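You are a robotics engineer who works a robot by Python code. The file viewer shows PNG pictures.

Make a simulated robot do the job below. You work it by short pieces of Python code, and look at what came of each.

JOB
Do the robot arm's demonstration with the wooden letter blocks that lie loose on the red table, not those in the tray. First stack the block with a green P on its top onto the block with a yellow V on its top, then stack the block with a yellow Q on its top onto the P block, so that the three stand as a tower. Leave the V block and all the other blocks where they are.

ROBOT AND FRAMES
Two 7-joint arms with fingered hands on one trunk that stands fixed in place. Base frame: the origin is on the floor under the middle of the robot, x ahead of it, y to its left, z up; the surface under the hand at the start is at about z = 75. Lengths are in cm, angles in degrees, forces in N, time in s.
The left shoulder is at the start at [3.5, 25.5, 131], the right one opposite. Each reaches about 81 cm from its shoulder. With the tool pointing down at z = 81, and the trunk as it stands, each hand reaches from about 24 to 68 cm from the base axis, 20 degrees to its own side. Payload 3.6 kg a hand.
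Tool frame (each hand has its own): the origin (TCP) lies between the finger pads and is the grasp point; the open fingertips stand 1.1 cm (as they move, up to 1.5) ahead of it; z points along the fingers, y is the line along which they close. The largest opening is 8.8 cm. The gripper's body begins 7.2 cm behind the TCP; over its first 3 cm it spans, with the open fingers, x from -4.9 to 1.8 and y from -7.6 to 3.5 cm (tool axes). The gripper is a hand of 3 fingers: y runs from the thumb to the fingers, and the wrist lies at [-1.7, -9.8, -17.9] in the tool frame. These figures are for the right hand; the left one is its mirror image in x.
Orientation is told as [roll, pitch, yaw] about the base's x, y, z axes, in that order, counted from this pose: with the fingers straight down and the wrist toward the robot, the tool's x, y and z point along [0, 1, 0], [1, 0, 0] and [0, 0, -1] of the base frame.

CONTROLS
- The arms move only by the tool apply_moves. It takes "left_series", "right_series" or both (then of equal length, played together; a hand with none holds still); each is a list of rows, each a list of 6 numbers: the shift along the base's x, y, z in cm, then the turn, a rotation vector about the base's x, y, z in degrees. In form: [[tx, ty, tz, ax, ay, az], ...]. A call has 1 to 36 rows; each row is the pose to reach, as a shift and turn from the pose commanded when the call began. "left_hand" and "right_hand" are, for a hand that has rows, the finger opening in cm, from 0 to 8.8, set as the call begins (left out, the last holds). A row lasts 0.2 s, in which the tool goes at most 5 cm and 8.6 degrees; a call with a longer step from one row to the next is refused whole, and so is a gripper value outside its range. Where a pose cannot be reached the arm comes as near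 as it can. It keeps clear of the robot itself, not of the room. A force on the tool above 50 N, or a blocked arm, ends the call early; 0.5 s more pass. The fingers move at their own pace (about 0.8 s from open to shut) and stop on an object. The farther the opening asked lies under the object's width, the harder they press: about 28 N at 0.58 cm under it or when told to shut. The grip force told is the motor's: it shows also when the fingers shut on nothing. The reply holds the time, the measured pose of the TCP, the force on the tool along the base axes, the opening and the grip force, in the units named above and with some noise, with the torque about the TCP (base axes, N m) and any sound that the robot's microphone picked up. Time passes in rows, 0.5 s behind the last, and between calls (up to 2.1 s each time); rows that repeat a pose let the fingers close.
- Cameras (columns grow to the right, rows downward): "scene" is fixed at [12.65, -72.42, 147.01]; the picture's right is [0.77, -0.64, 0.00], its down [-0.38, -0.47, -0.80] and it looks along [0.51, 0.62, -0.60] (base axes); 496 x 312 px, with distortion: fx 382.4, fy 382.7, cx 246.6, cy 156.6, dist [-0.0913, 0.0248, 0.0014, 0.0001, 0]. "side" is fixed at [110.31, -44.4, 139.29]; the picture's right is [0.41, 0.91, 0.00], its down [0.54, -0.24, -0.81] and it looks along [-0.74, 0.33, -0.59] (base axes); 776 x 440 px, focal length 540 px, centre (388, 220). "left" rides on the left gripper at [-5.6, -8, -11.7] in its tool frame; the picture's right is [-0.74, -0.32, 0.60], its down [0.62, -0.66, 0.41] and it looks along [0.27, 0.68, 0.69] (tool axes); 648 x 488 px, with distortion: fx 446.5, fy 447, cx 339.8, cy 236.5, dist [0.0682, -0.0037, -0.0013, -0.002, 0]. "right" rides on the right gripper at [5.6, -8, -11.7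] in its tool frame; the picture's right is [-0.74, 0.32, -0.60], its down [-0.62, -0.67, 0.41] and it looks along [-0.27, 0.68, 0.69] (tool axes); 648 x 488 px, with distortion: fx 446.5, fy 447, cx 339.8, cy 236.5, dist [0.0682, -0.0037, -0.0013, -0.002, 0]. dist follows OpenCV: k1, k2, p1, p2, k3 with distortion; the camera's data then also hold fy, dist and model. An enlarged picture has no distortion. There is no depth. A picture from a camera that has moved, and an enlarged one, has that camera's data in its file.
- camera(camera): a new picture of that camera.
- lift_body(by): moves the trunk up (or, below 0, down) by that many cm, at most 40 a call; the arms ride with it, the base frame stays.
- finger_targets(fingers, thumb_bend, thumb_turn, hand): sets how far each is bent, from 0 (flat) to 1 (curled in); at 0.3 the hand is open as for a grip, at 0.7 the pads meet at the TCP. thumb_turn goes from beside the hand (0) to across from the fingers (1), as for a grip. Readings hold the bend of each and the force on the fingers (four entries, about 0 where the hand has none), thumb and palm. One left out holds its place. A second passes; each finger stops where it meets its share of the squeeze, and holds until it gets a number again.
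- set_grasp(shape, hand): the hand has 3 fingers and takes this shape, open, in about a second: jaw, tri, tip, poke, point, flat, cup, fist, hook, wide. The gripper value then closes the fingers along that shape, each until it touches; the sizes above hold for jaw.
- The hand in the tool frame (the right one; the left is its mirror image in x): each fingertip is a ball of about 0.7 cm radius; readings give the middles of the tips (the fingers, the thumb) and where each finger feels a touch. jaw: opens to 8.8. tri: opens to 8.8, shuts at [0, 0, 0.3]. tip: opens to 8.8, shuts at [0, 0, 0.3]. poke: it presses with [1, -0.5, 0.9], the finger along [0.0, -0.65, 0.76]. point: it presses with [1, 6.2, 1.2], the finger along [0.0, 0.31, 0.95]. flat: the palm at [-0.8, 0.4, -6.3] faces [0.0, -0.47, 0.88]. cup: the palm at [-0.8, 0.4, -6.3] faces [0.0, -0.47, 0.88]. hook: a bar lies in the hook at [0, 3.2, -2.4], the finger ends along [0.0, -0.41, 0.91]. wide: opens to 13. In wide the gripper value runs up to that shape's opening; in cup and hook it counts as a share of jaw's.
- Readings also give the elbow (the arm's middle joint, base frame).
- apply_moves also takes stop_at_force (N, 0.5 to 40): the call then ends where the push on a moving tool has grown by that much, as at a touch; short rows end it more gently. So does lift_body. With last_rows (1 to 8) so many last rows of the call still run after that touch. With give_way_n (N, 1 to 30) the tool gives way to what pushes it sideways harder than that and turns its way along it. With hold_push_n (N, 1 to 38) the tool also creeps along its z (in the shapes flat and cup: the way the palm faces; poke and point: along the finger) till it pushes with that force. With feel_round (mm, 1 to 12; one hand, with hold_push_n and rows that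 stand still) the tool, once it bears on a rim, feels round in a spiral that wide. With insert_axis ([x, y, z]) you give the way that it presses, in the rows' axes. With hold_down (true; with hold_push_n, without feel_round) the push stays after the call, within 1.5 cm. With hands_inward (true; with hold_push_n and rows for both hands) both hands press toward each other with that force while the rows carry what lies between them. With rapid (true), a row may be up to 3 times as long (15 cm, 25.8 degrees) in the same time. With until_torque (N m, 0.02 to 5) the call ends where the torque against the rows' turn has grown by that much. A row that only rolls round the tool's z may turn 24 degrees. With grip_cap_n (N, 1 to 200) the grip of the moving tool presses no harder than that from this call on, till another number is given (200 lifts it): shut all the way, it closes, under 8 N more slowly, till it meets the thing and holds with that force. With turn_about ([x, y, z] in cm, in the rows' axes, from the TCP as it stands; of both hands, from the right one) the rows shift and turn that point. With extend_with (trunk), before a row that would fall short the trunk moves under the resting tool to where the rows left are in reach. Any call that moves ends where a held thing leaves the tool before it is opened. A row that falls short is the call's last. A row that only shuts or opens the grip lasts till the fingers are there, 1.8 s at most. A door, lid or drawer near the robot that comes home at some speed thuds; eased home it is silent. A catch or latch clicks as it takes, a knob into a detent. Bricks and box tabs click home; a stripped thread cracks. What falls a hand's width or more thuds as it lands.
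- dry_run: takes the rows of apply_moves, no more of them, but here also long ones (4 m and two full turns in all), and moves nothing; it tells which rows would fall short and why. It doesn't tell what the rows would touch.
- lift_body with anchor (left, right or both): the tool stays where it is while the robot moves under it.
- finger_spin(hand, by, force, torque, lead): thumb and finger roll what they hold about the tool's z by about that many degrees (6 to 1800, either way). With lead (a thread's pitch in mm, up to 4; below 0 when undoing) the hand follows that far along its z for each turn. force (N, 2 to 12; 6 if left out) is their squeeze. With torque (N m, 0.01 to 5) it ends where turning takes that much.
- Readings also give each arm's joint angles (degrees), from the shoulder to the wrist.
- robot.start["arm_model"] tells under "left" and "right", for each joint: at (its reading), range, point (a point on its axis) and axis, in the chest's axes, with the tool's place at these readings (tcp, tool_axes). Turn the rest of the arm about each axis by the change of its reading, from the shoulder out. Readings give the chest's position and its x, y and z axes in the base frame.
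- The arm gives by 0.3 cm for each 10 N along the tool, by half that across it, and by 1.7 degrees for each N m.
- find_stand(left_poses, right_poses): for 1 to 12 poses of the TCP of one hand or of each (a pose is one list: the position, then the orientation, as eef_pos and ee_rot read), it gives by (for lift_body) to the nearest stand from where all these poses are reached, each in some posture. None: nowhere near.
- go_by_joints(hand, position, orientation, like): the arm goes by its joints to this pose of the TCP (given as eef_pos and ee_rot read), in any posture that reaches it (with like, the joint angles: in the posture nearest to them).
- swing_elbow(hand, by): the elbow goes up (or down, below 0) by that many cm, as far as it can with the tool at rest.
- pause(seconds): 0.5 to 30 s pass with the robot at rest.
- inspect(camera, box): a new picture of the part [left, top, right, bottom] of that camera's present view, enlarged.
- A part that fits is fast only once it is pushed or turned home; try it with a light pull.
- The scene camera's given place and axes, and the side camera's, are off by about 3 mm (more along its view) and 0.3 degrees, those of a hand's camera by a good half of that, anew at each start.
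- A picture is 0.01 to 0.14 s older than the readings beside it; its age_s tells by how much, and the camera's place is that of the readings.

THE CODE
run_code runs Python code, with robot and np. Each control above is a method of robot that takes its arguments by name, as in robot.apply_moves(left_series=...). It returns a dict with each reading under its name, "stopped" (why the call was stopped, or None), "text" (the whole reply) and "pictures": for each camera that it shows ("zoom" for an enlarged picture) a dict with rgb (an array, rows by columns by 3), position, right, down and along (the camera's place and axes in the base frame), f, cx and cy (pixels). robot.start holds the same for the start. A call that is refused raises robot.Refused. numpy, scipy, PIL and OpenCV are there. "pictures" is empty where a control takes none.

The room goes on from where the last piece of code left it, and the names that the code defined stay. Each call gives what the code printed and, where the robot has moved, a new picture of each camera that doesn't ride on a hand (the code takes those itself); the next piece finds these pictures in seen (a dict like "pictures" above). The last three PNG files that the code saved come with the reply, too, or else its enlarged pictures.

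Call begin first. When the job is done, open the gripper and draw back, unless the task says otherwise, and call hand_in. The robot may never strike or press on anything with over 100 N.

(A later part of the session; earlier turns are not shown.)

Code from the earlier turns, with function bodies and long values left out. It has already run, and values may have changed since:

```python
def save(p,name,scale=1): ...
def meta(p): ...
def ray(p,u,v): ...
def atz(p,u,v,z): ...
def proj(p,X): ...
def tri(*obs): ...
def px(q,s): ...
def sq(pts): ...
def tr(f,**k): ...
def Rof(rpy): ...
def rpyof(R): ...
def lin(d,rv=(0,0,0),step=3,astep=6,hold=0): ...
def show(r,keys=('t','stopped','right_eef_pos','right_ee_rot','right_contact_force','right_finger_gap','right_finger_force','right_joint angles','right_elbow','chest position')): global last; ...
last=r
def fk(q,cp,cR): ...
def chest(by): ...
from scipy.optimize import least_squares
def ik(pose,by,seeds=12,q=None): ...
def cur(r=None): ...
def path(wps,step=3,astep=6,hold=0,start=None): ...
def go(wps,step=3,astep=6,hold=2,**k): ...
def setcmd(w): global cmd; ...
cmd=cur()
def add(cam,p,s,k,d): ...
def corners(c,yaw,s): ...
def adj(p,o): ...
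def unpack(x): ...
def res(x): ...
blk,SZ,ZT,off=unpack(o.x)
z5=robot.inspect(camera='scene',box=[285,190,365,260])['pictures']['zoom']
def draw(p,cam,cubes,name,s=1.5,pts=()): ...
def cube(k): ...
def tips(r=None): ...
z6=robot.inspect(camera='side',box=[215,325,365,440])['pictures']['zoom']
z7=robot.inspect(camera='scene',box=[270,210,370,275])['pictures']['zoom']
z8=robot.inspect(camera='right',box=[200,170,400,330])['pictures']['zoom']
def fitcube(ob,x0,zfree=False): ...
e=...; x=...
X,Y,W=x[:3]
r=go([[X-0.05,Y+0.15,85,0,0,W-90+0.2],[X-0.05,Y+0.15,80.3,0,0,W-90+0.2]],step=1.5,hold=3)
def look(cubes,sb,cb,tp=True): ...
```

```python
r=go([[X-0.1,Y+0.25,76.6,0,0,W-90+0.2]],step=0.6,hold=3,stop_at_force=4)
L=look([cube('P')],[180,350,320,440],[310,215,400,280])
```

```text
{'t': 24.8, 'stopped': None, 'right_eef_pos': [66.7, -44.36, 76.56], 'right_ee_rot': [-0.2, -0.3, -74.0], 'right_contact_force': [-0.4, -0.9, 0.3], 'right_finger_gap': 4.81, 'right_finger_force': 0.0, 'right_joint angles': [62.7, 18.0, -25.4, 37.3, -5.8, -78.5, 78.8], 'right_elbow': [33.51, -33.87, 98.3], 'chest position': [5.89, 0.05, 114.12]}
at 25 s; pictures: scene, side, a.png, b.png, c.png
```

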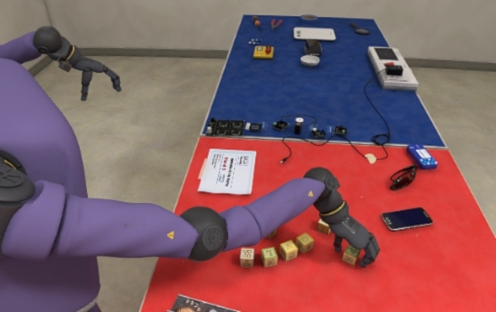

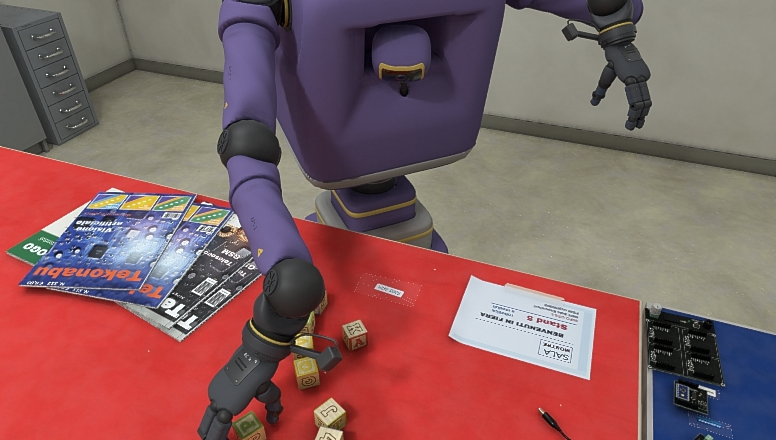

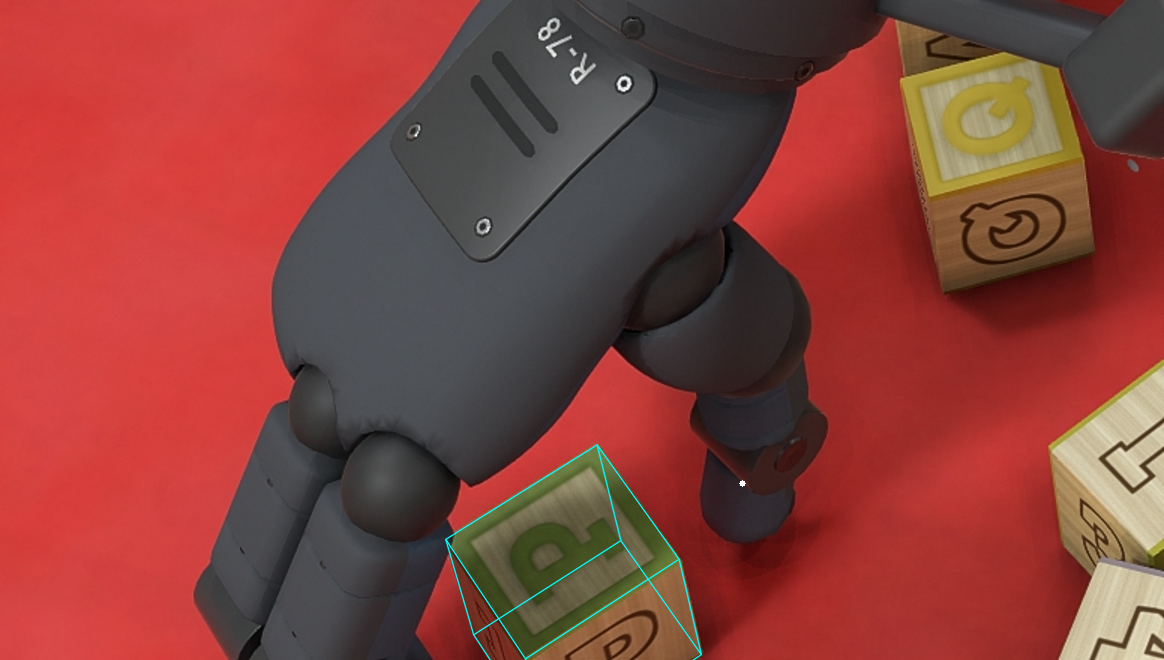

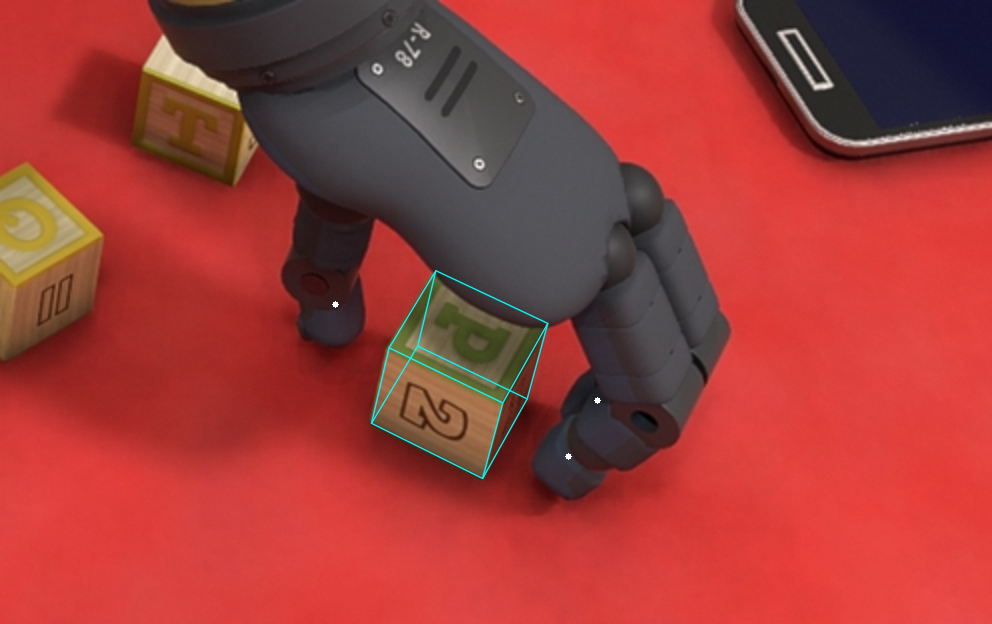

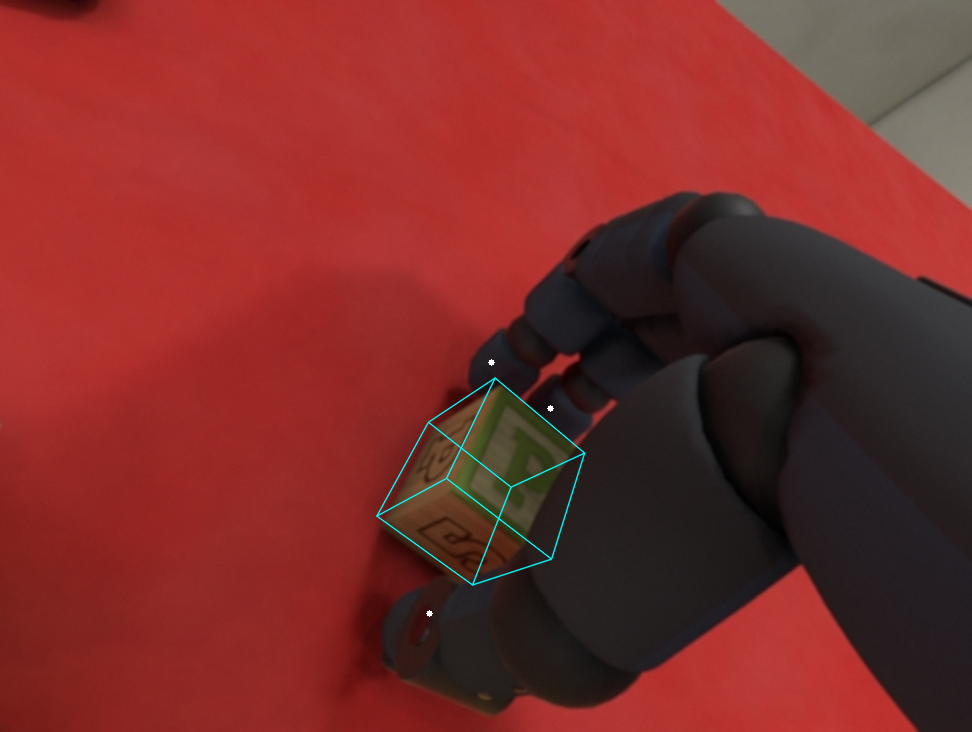

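```python
w=[X-0.1,Y+0.25,76.6,0,0,W-90+0.2]
r=go([w],hold=7,right_hand=0,grip_cap_n=10)
print(r['text'][r['text'].find('right_eef'):])
gP=cur(r)
if 2.3<r['right_finger_gap']<3.3:
    r=go([[w[0],w[1],84]+w[3:]],step=1.2,hold=2)
    print(r['right_fingertips'],r['right_finger forces'])
L=look([],[170,330,310,440],[310,200,400,270])
```

```text
{'t': 27.6, 'stopped': None, 'right_eef_pos': [66.69, -44.37, 76.54], 'right_ee_rot': [-0.2, -0.3, -74.0], 'right_contact_force': [0.0, 0.0, -0.2], 'right_finger_gap': 2.57, 'right_finger_force': 9.8, 'right_joint angles': [62.7, 18.0, -25.4, 37.3, -5.8, -78.5, 78.8], 'right_elbow': [33.51, -33.87, 98.3], 'chest position': [5.89, 0.05, 114.12]}
right_eef_pos: [66.69, -44.37, 76.54]
right_ee_rot: [-0.2, -0.3, -74.0]
right_contact_force: [0.0, 0.0, -0.2]
right_mean force: [-0.02, 0.18, -0.03]
right_moment: [0.01, 0.01, -0.01]
right_finger_gap: 2.57
right_finger_force: 9.8
right_shape: jaw
right_bend: [0.6, 0.57, 1.0]
right_finger forces: [5.2, 4.4, 0.0, 0.0, 9.6, 0.1]
right_fingertips: [[1.04, 1.88, 0.34], [-0.95, 1.94, 0.28], [-0.01, -2.22, 0.19]]
right_touch: [[0.99, 1.34, 0.35], [-1.06, 1.25, 0.32], [-0.06, -1.59, 0.19]]
right_joint angles: [62.7, 18.0, -25.4, 37.3, -5.8, -78.5, 78.8]
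right_elbow: [33.51, -33.87, 98.3]
right joints allow a turn about the tool's z of: [10.0, -100.0]
trunk travel left (down, up): [-28.2, 47.5]
chest position: [5.89, 0.05, 114.12]
chest axes: [[0.989, -0.0001, -0.1476], [0.0, 1.0, -0.0003], [0.1476, 0.0003, 0.989]]
{'t': 29.5, 'stopped': None, 'right_eef_pos': [66.66, -44.26, 83.83], 'right_ee_rot': [-0.2, -0.3, -74.0], 'right_contact_force': [-0.3, 0.4, -1.1], 'right_finger_gap': 2.57, 'right_finger_force': 10.2, 'right_joint angles': [63.9, 22.4, -26.3, 51.8, -1.9, -91.8, 75.0], 'right_elbow': [33.18, -36.27, 99.03], 'chest position': [6.14, -0.01, 113.8]}
[[1.04, 1.88, 0.34], [-0.95, 1.94, 0.28], [-0.01, -2.22, 0.19]] [5.1, 4.5, 0.0, 0.0, 9.7, 0.0]
at 30 s; pictures: scene, side, a.png, b.png, c.png
```

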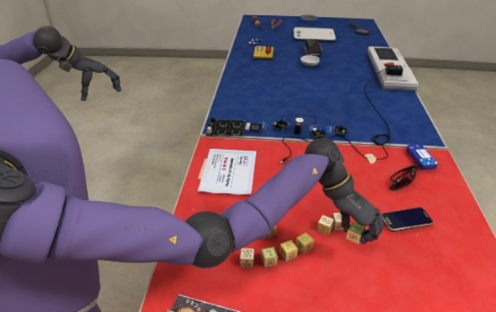

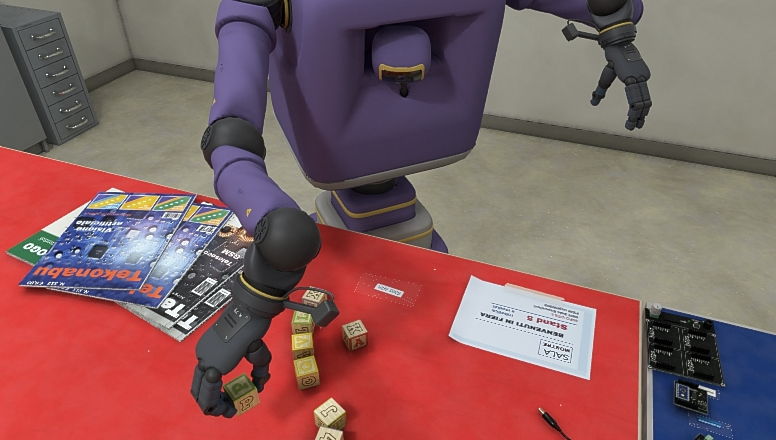

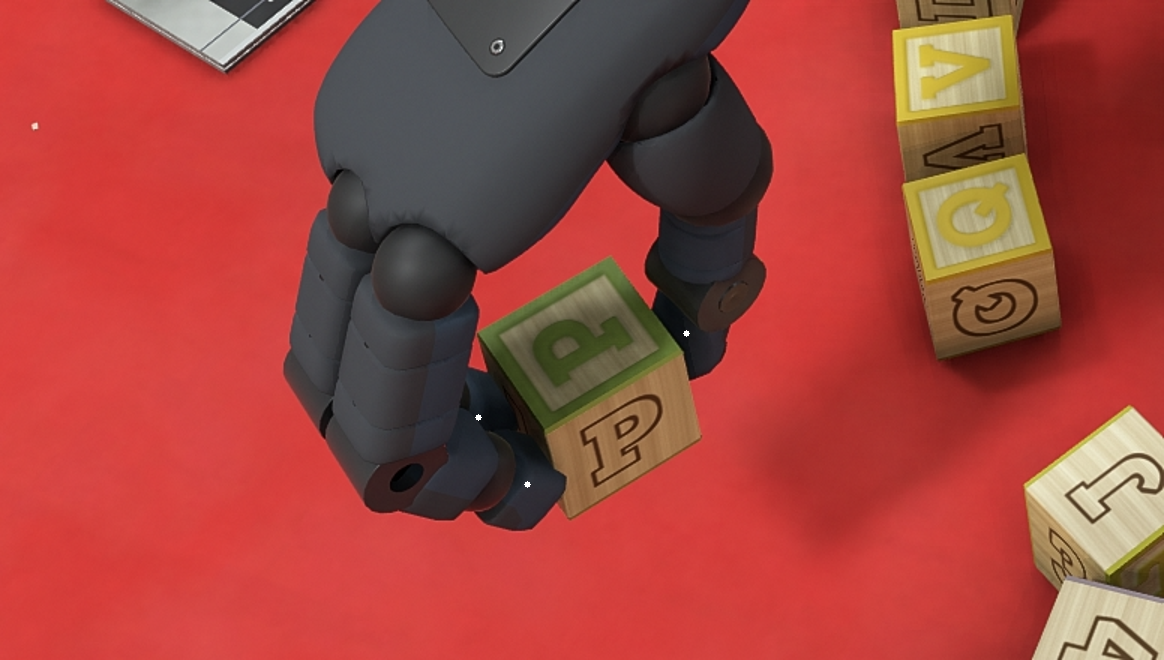

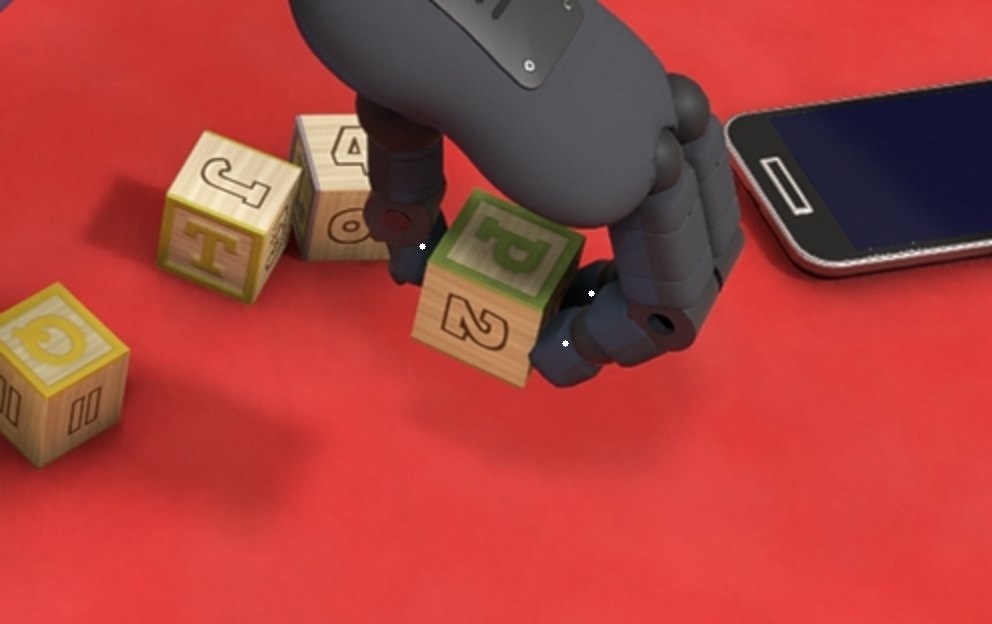

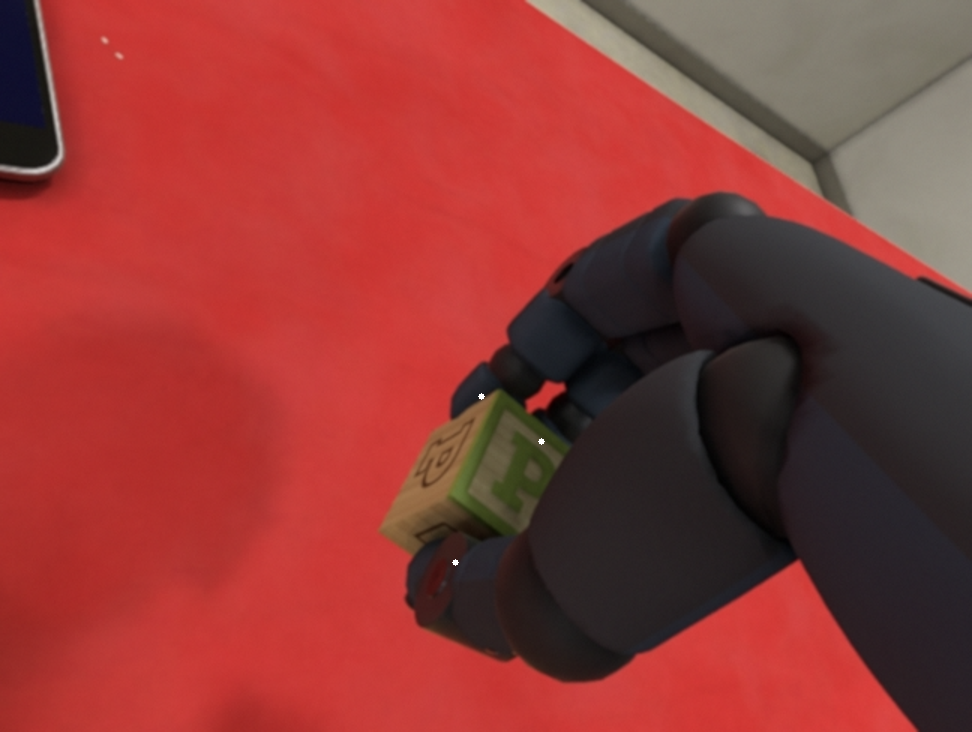

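```python
x,e=fitcube([('side',L[0],1.5,{0:(612,257),1:(478,335),2:(545,432),3:(684,351),6:(570,519),7:(702,436)}),('scene',L[1],2,{0:(430,259),1:(543,312),2:(586,238),3:(474,189),4:(411,338),5:(524,388)})],[66.6,-44.3,15,83.5])
p,R=cur();inh=R.T@(np.array([x[0],x[1],x[3]])-p);dyaw=x[2]-last['right_ee_rot'][2]
print(x,e,inh,dyaw)
def held():
    p,R=cur();return (p+R@inh,last['right_ee_rot'][2]+dyaw)
def target(k,lvl,dz=0):
    yaw=blk[k][2]-dyaw;R=Rof([0,0,yaw]);p=np.array([blk[k][0],blk[k][1],ZT+SZ*(lvl+.5)+dz])-R@inh
    return list(p)+[0,0,yaw]
t=target('V',1,1.2);print(t)
r=go([[t[0],t[1],84]+t[3:],t],step=1.2,astep=4,hold=3)
print(held())
L=look([cube('V'),held()],[240,290,370,400],[255,200,335,272],tp=False)
```

```text
[ 66.47 -44.18  16.09  83.55] 0.029 [-0.15961275 -0.13073633  0.27987816] 90.09
[np.float64(56.316138200426025), np.float64(-34.267782551054964), np.float64(80.54176079099408), 0, 0, np.float64(-103.76726819869359)]
{'t': 33.2, 'stopped': None, 'right_eef_pos': [56.55, -34.36, 80.62], 'right_ee_rot': [-0.2, 0.0, -103.9], 'right_contact_force': [-0.1, 0.6, -0.3], 'right_finger_gap': 2.44, 'right_finger_force': 9.6, 'right_joint angles': [46.3, -4.3, 4.3, 73.5, -46.4, -113.1, 85.2], 'right_elbow': [29.11, -23.66, 90.86], 'chest position': [6.02, 0.02, 113.78]}
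(array([ 56.4255204 , -34.19451417,  80.3406807 ]), np.float64(-13.810000000000002))
at 33 s; pictures: scene, side, a.png, b.png, c.png
```

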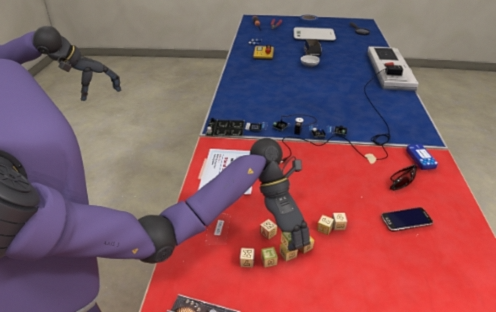

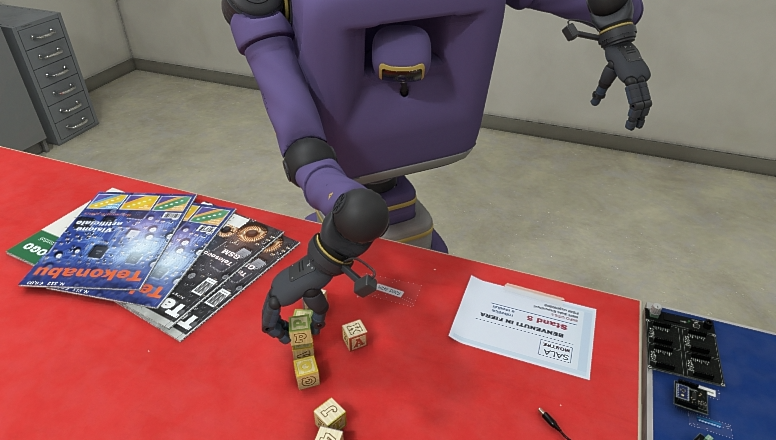

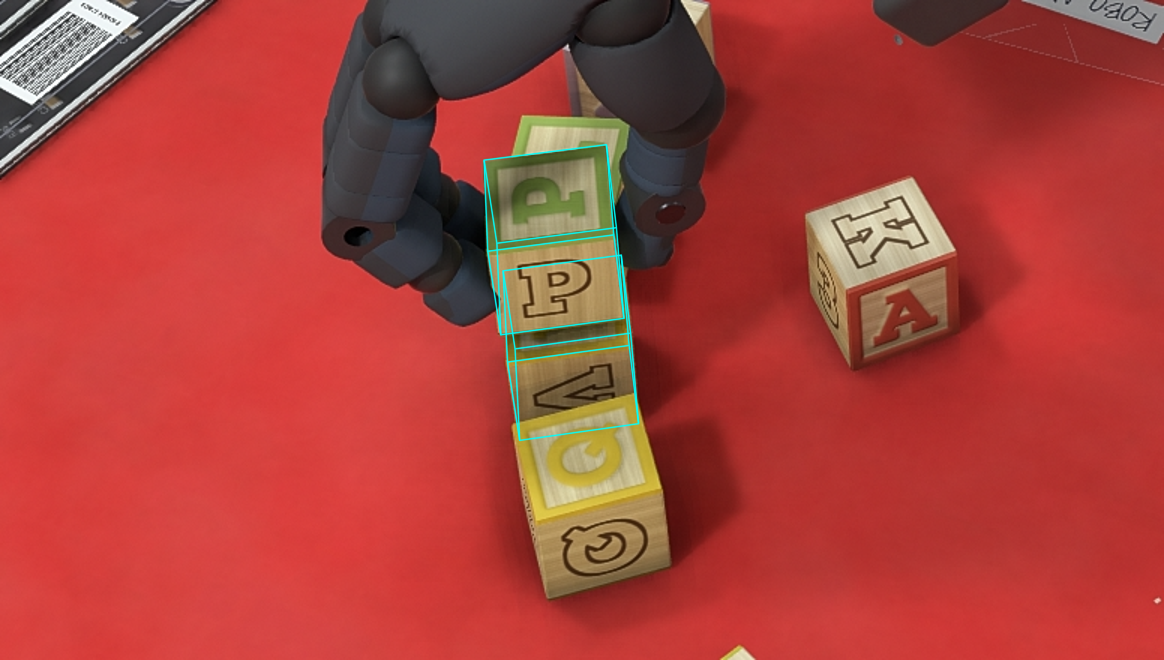

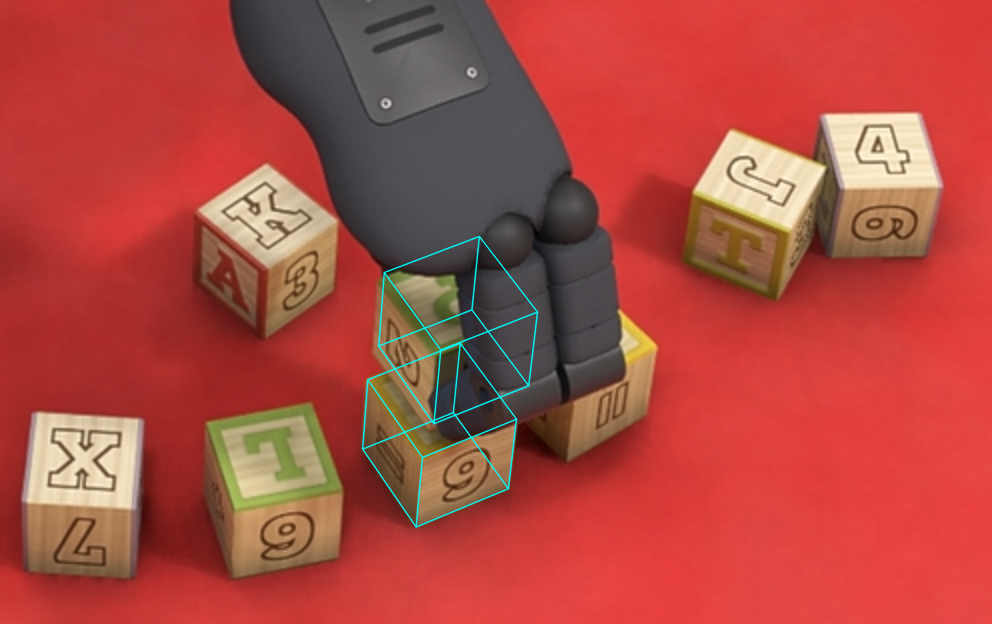

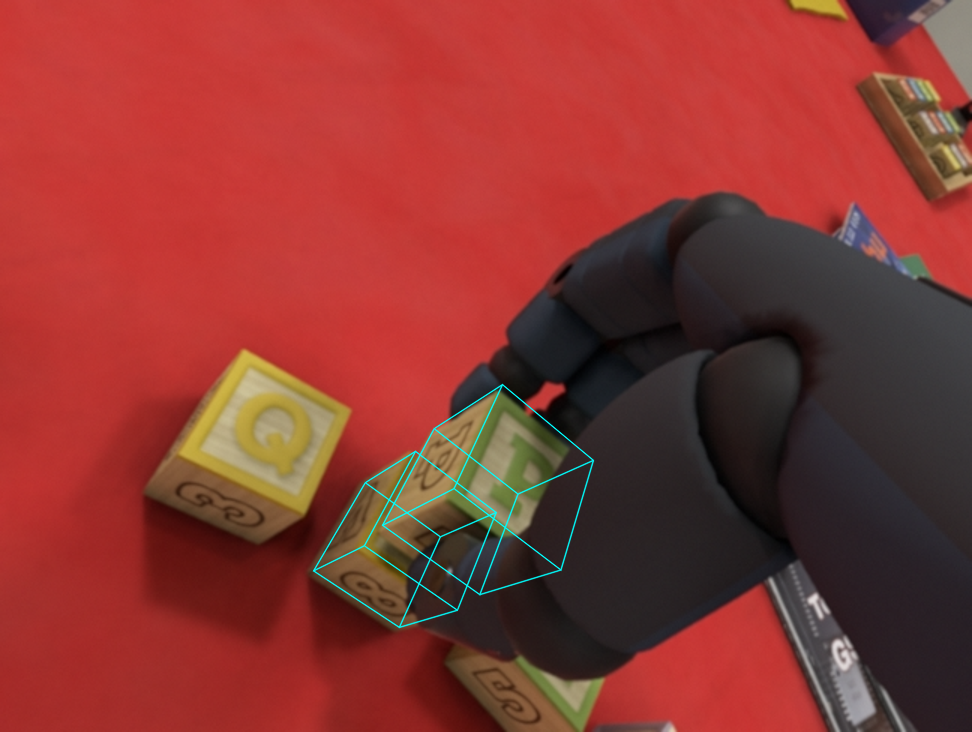

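```python
t2=[t[0]-0.14,t[1]+0.06,t[2]-0.6]+t[3:]
r=go([t2],step=0.4,hold=2)
r=go([[t2[0],t2[1],t[2]-1.6]+t[3:]],step=0.1,hold=0,stop_at_force=2)
print(r['text'][:200]);print(held())
r=robot.pause(seconds=0.5);show(r);print(r['right_mean force'])
L=look([cube('V'),(np.array(cube('V')[0])+[0,0,SZ],blk['V'][2])],[255,300,355,390],[255,210,335,272],tp=False)
```

```text
{'t': 34.3, 'stopped': None, 'right_eef_pos': [56.28, -34.37, 80.07], 'right_ee_rot': [-0.2, 0.1, -103.9], 'right_contact_force': [-0.3, 0.0, -0.1], 'right_finger_gap': 2.44, 'right_finger_force': 10.1, 'right_joint angles': [45.5, -2.1, 1.2, 73.4, -42.5, -114.1, 87.6], 'right_elbow': [28.56, -24.43, 91.03], 'chest position': [6.0, 0.02, 113.83]}
{'t': 36.4, 'stopped': "stopped in row 8 (right hand): the force on the tool changed by as much as was asked; the commanded pose now lies on the row's line, as far along as the tool got", 'right_eef_pos': [56.23, -34.41, 79.44], 'right_ee_rot': [-0.2, 0.1, -103.9], 'right_contact_force': [0.6, 0.1, 0.9], 'right_finger_gap': 2.46, 'right_finger_force': 10.0, 'right_joint angles': [45.4, -2.2, 1.4, 72.5, -42.4, -113.4, 88.2], 'right_elbow': [28.59, -24.28, 90.67], 'chest position': [5.98, 0.03, 113.83]}
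t: 36.4
left_eef_pos: [42.51, 31.74, 96.0]
left_ee_rot: [0.0, 0.2, 0.0]
left_contact_force: [0.2, 0.0, 0.0]
left_moment: [0.0, -0.02, 0.0]
left_finger_gap: 8.75
left_finger_force: 0.0
left_shape: jaw

(array([ 56.10563747, -34.24404114,  79.16090931]), np.float64(-13.810000000000002))
{'t': 37.0, 'stopped': None, 'right_eef_pos': [56.2, -34.39, 79.45], 'right_ee_rot': [-0.2, 0.0, -103.9], 'right_contact_force': [0.1, -0.6, 0.8], 'right_finger_gap': 2.46, 'right_finger_force': 10.2, 'right_joint angles': [45.4, -2.3, 1.3, 72.7, -42.5, -113.5, 88.2], 'right_elbow': [28.59, -24.28, 90.67], 'chest position': [6.0, 0.02, 113.83]}
[-0.15, -0.1, 1.22]
at 37 s; pictures: scene, side, a.png, b.png, c.png
```

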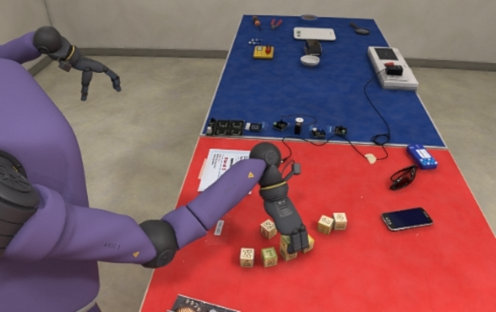

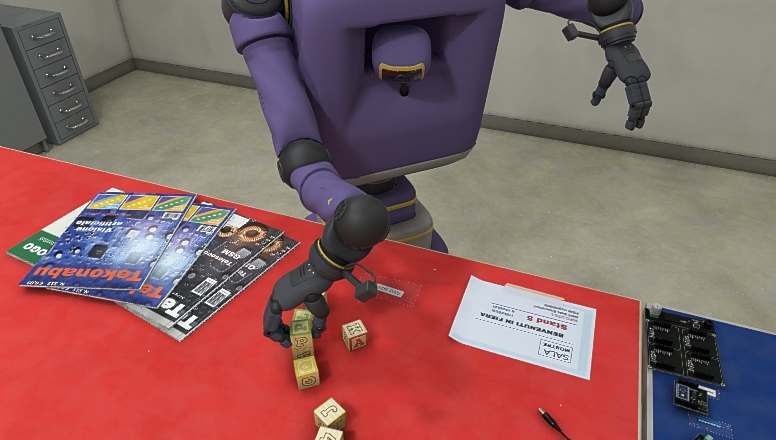

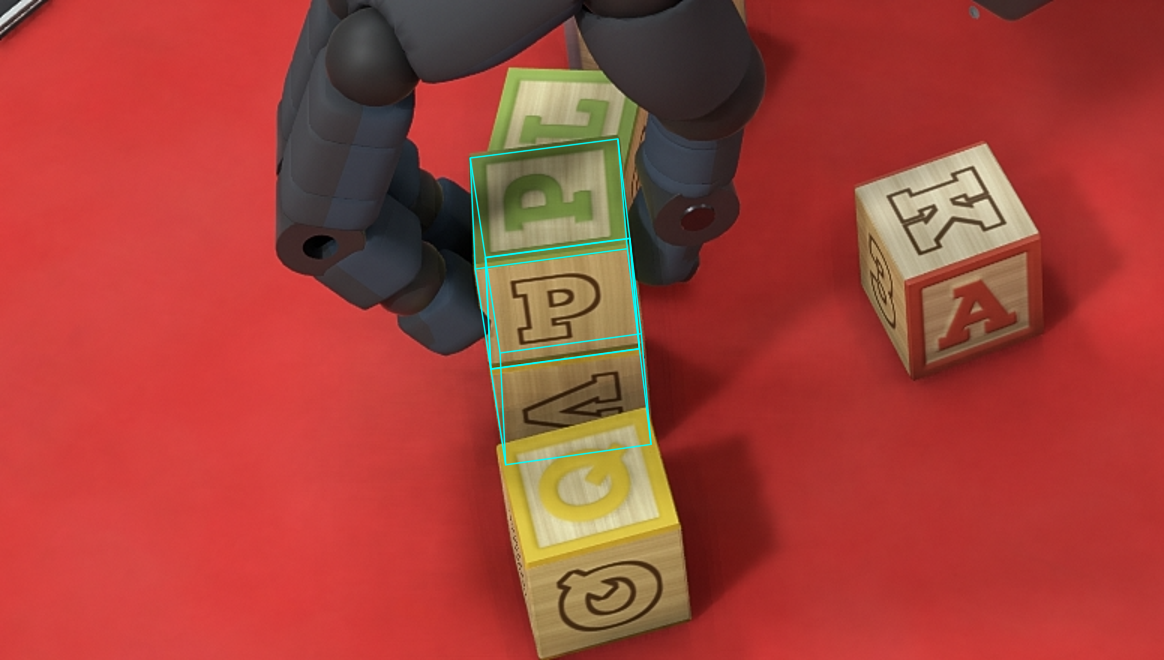

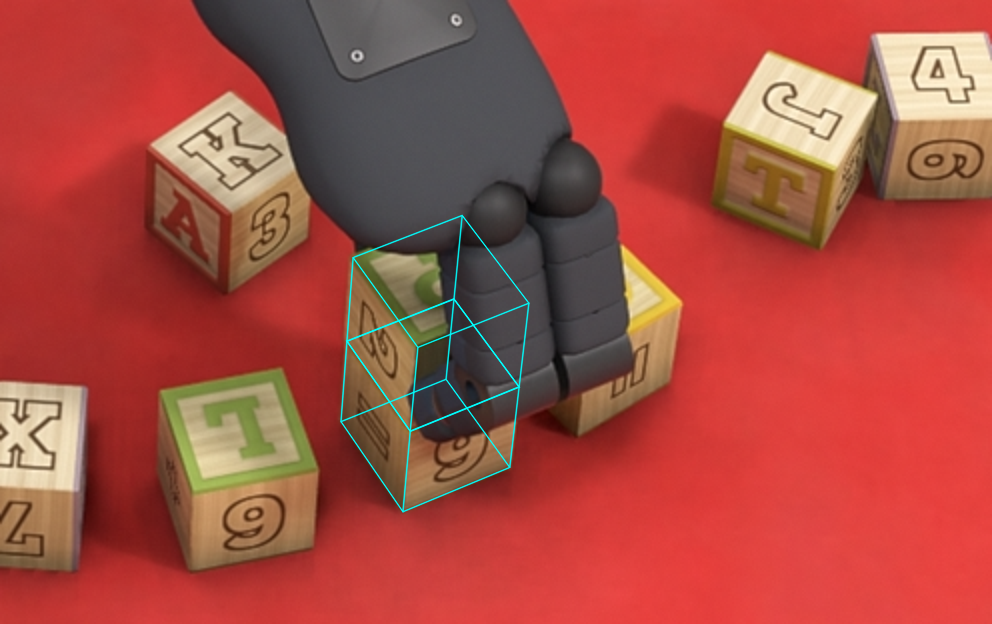

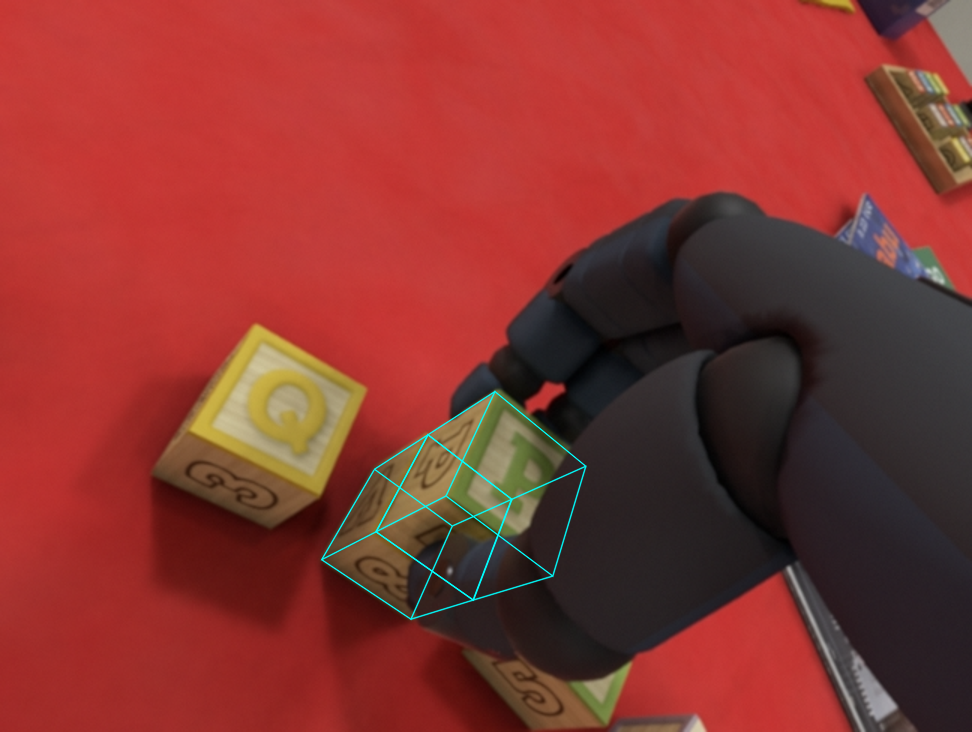

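```python
w=list(cmd[0])+list(rpyof(cmd[1]))
r=go([w],hold=5,right_hand=5.0)
print(r['right_fingertips'])
up=[w[0],w[1],84.5]+w[3:]
d=robot.dry_run(right_series=path([up],0.8,start=cmd));print(d['text'])
if 'every row is in reach' in d['text'] and r['right_finger_gap']>4.3:
    r=go([up],step=0.8,hold=2)
P1=(np.array(cube('V')[0])+[0,0,SZ],blk['V'][2])
L=look([cube('V'),P1,cube('Q')],[255,300,355,400],[255,205,335,272],tp=False)
```

```text
{'t': 39.1, 'stopped': None, 'right_eef_pos': [56.2, -34.37, 79.42], 'right_ee_rot': [-0.2, 0.1, -103.9], 'right_contact_force': [0.0, -0.7, -0.8], 'right_finger_gap': 4.91, 'right_finger_force': 0.1, 'right_joint angles': [45.3, -2.3, 1.3, 72.7, -42.5, -113.5, 88.2], 'right_elbow': [28.59, -24.28, 90.67], 'chest position': [6.0, 0.02, 113.83]}
[[0.97, 3.19, 0.39], [-0.97, 3.23, 0.4], [0.0, -3.32, 0.33]]
every row is in reach
right fingertips at the last pose, as now bent (base frame): [[56.5, -37.7, 84.1], [54.6, -37.2, 84.1], [57.1, -31.1, 84.2]]
{'t': 41.8, 'stopped': None, 'right_eef_pos': [56.3, -34.43, 84.59], 'right_ee_rot': [-0.2, 0.0, -103.9], 'right_contact_force': [0.2, 0.7, 0.9], 'right_finger_gap': 4.91, 'right_finger_force': 0.0, 'right_joint angles': [48.8, -6.8, 7.3, 77.6, -52.6, -115.7, 78.5], 'right_elbow': [29.94, -22.2, 91.93], 'chest position': [5.98, 0.11, 114.16]}
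at 42 s; pictures: scene, side, a.png, b.png, c.png
```

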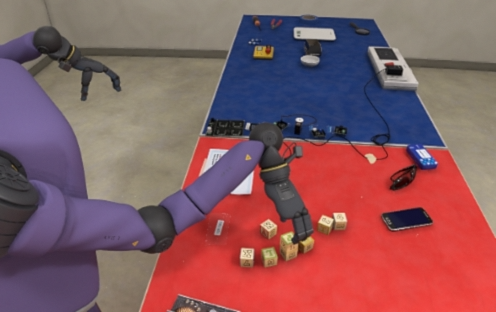

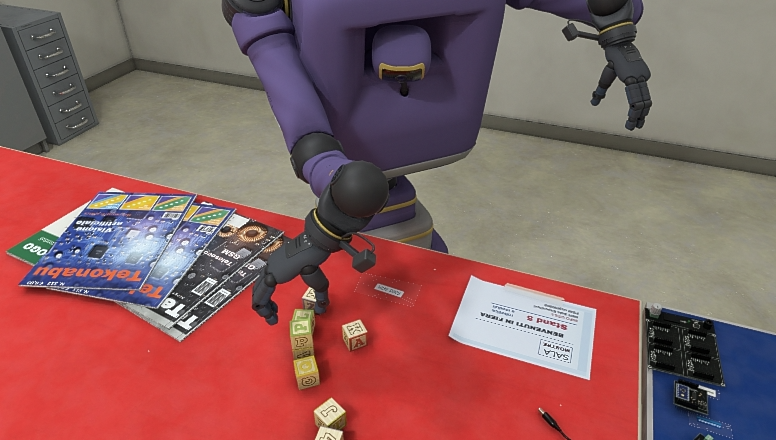

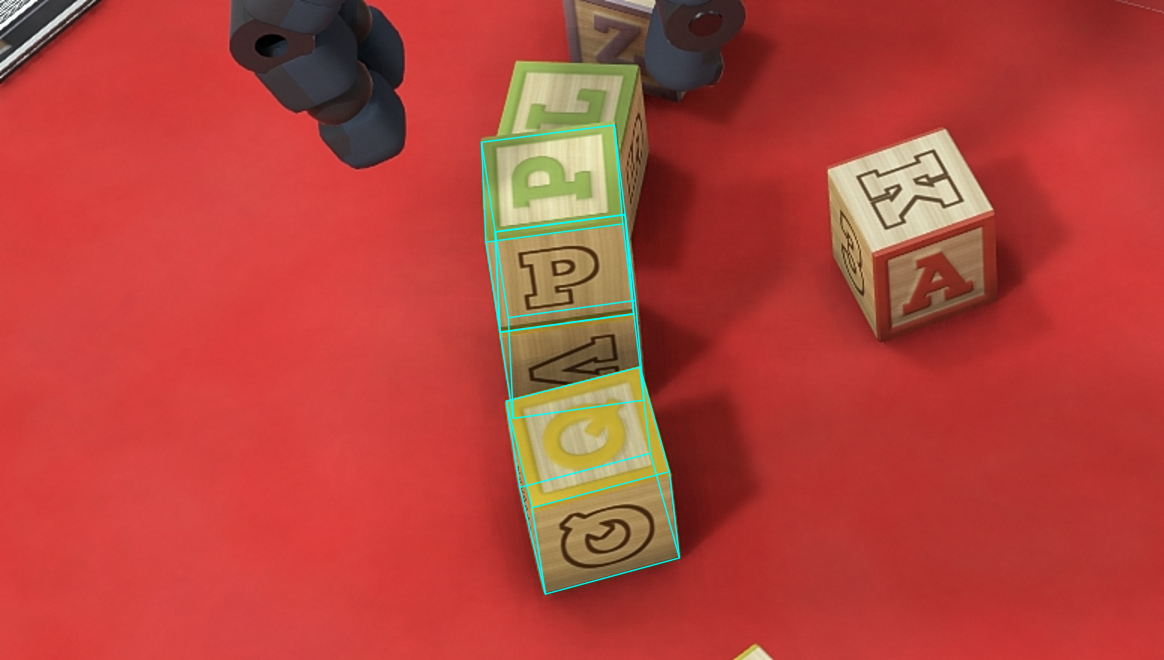

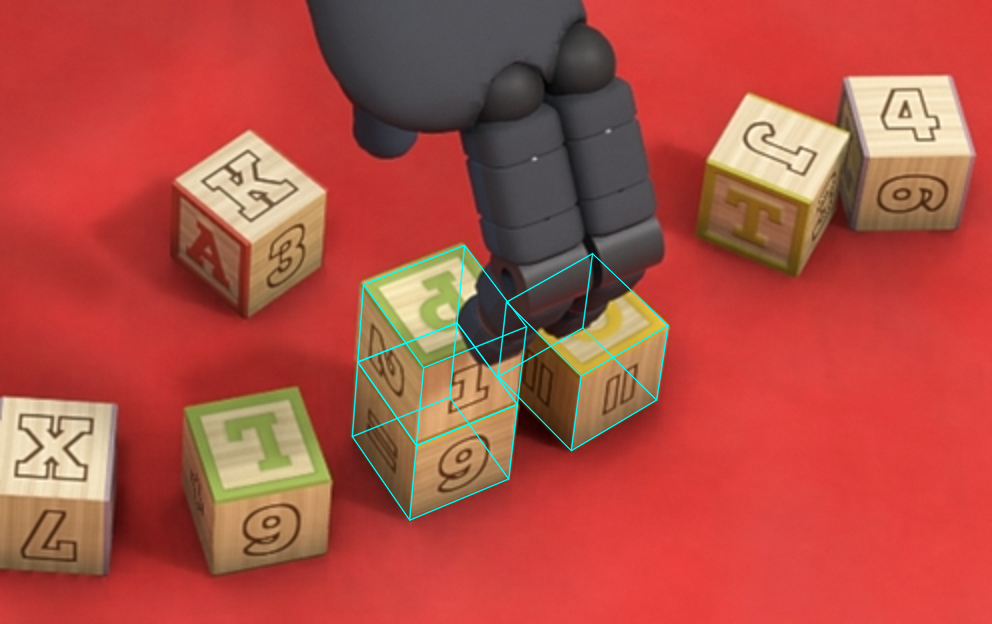

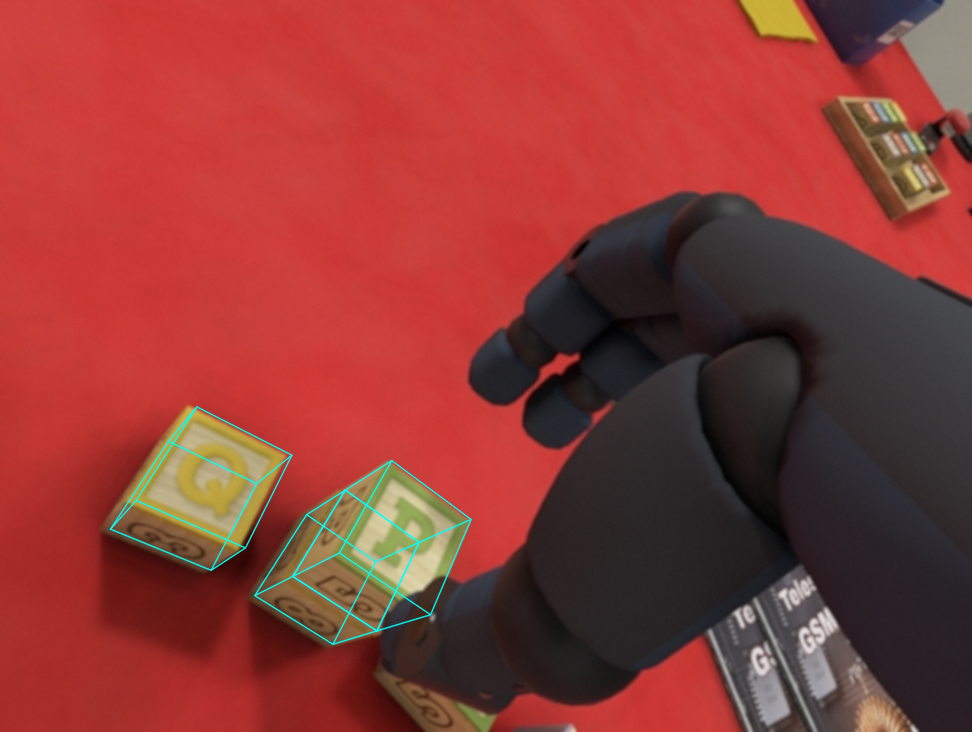

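```python
show(robot.lift_body(by=3,anchor='right'));cmd=cur()
X,Y,W=blk['Q']
print(robot.dry_run(right_series=path([[X,Y,84.5,0,0,W-90],[X,Y,76.5,0,0,W-90],[X,Y,84.5,0,0,W-90],[56.3,-34.3,84.5,0,0,-103.8],[56.3,-34.3,82.3,0,0,-103.8],[56.3,-34.3,90,0,0,-103.8]],step=2))['text'])
r=go([[X,Y-0.1,84.5,0,0,W-90],[X,Y-0.1,80,0,0,W-90]],step=1,astep=3,hold=3)
L=look([cube('V'),P1,cube('Q')],[255,300,355,400],[255,205,335,272])
```

```text
{'t': 42.9, 'stopped': None, 'right_eef_pos': [56.37, -34.47, 84.42], 'right_ee_rot': [-0.2, 0.1, -103.9], 'right_contact_force': [0.5, 0.0, 0.0], 'right_finger_gap': 4.91, 'right_finger_force': 0.1, 'right_joint angles': [47.4, -7.2, 9.1, 71.4, -51.7, -110.6, 82.8], 'right_elbow': [28.87, -21.84, 95.09], 'chest position': [5.09, 0.09, 117.02]}
every row is in reach
right fingertips at the last pose, as now bent (base frame): [[56.5, -37.6, 89.8], [54.5, -37.1, 89.8], [57.1, -30.9, 89.8]]
{'t': 45.5, 'stopped': None, 'right_eef_pos': [60.66, -34.99, 80.13], 'right_ee_rot': [0.1, -0.2, -95.7], 'right_contact_force': [0.3, -0.2, -0.1], 'right_finger_gap': 4.91, 'right_finger_force': 0.0, 'right_joint angles': [52.1, -1.9, 3.0, 53.2, -41.1, -99.2, 88.6], 'right_elbow': [30.78, -24.8, 96.79], 'chest position': [4.91, 0.06, 117.13]}
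at 46 s; pictures: scene, side, a.png, b.png, c.png
```

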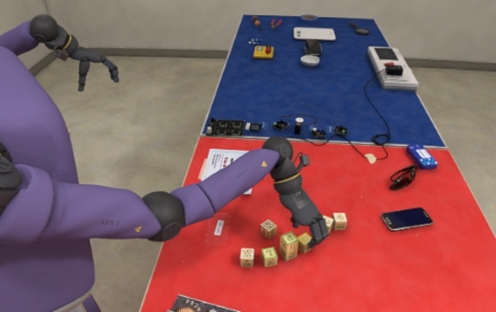

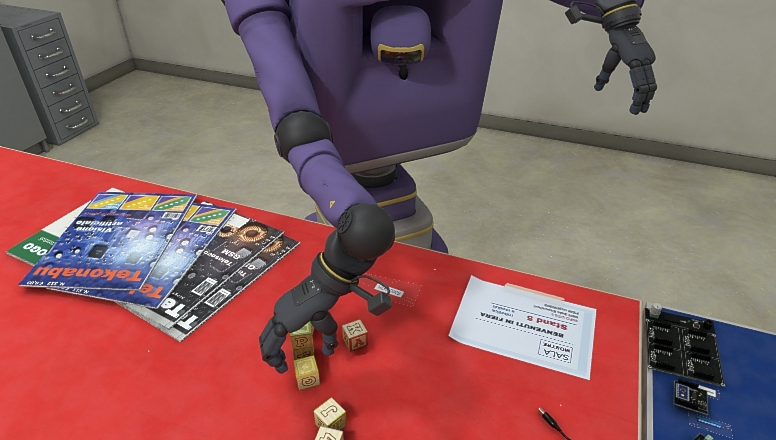

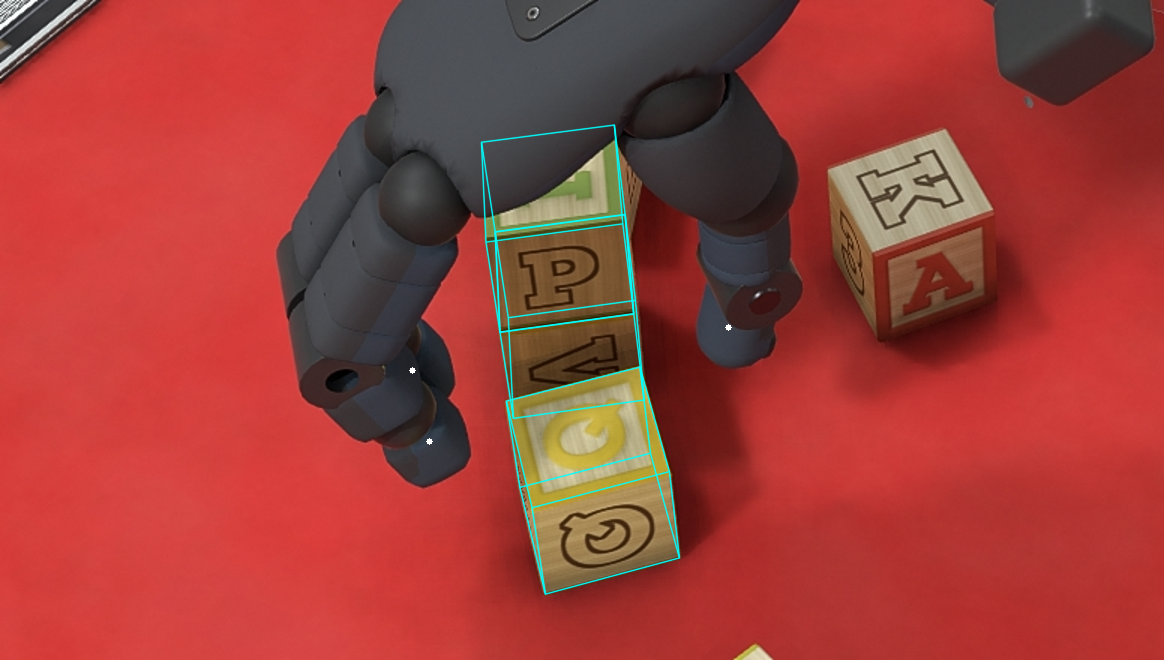

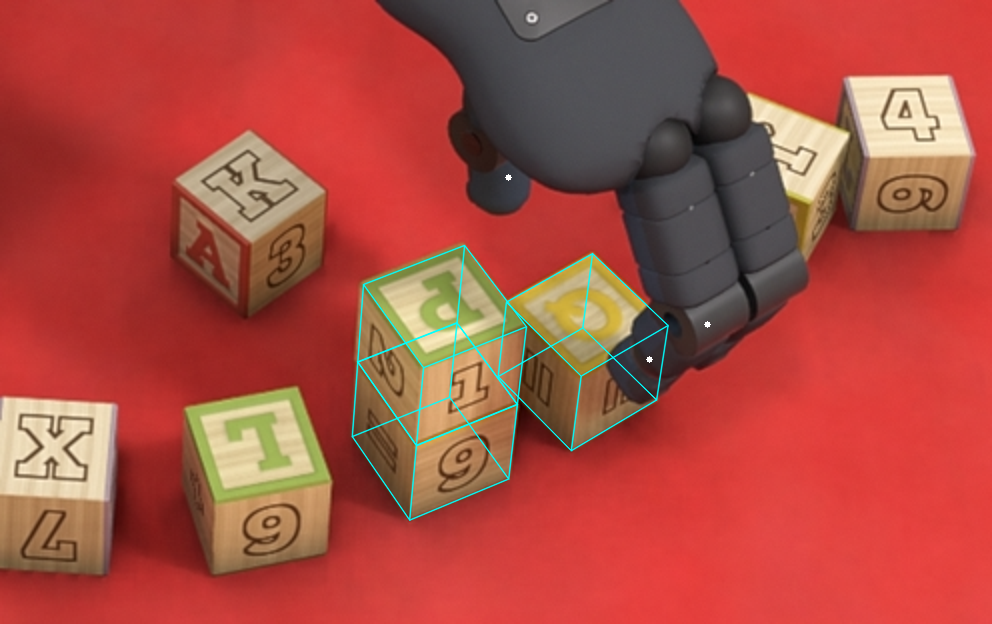

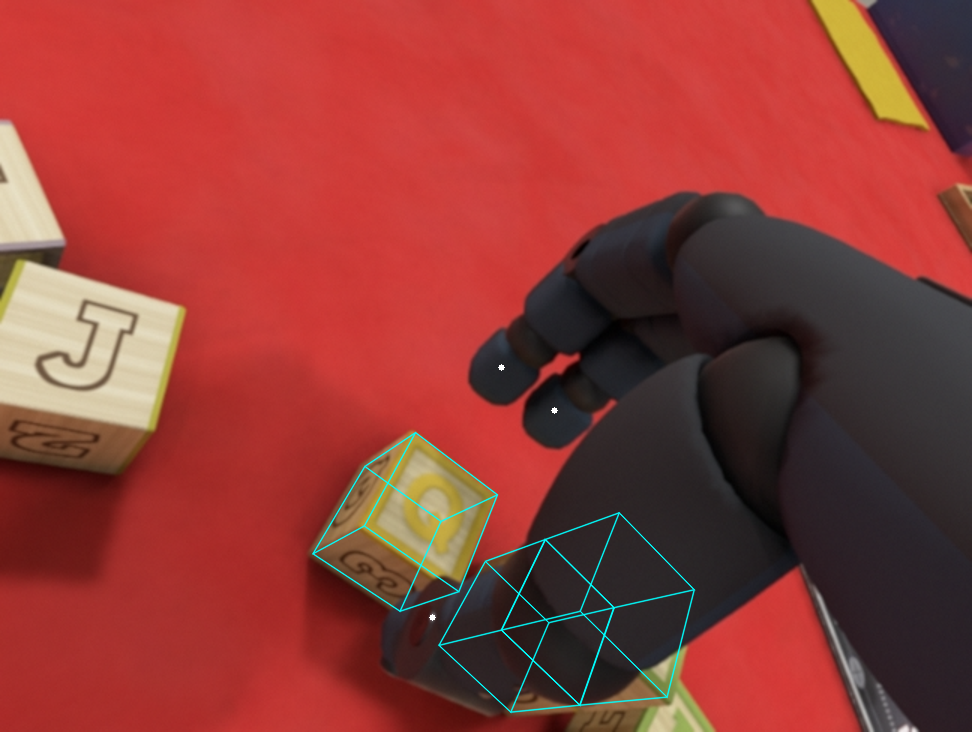

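```python
w=[X+0.15,Y-0.18,76.55,0,0,W-90+0.2]
r=go([w],step=0.4,hold=3,stop_at_force=2.5)
L=look([cube('V'),P1,cube('Q')],[255,300,355,400],[255,205,335,272])
```

```text
{'t': 48.1, 'stopped': None, 'right_eef_pos': [60.81, -35.15, 76.57], 'right_ee_rot': [-0.1, -0.3, -95.2], 'right_contact_force': [-0.1, 0.4, -0.1], 'right_finger_gap': 4.91, 'right_finger_force': 0.0, 'right_joint angles': [52.5, -1.6, 3.3, 45.4, -40.7, -93.1, 92.7], 'right_elbow': [31.03, -24.88, 97.34], 'chest position': [4.91, 0.06, 117.13]}
at 48 s; pictures: scene, side, a.png, b.png, c.png
```

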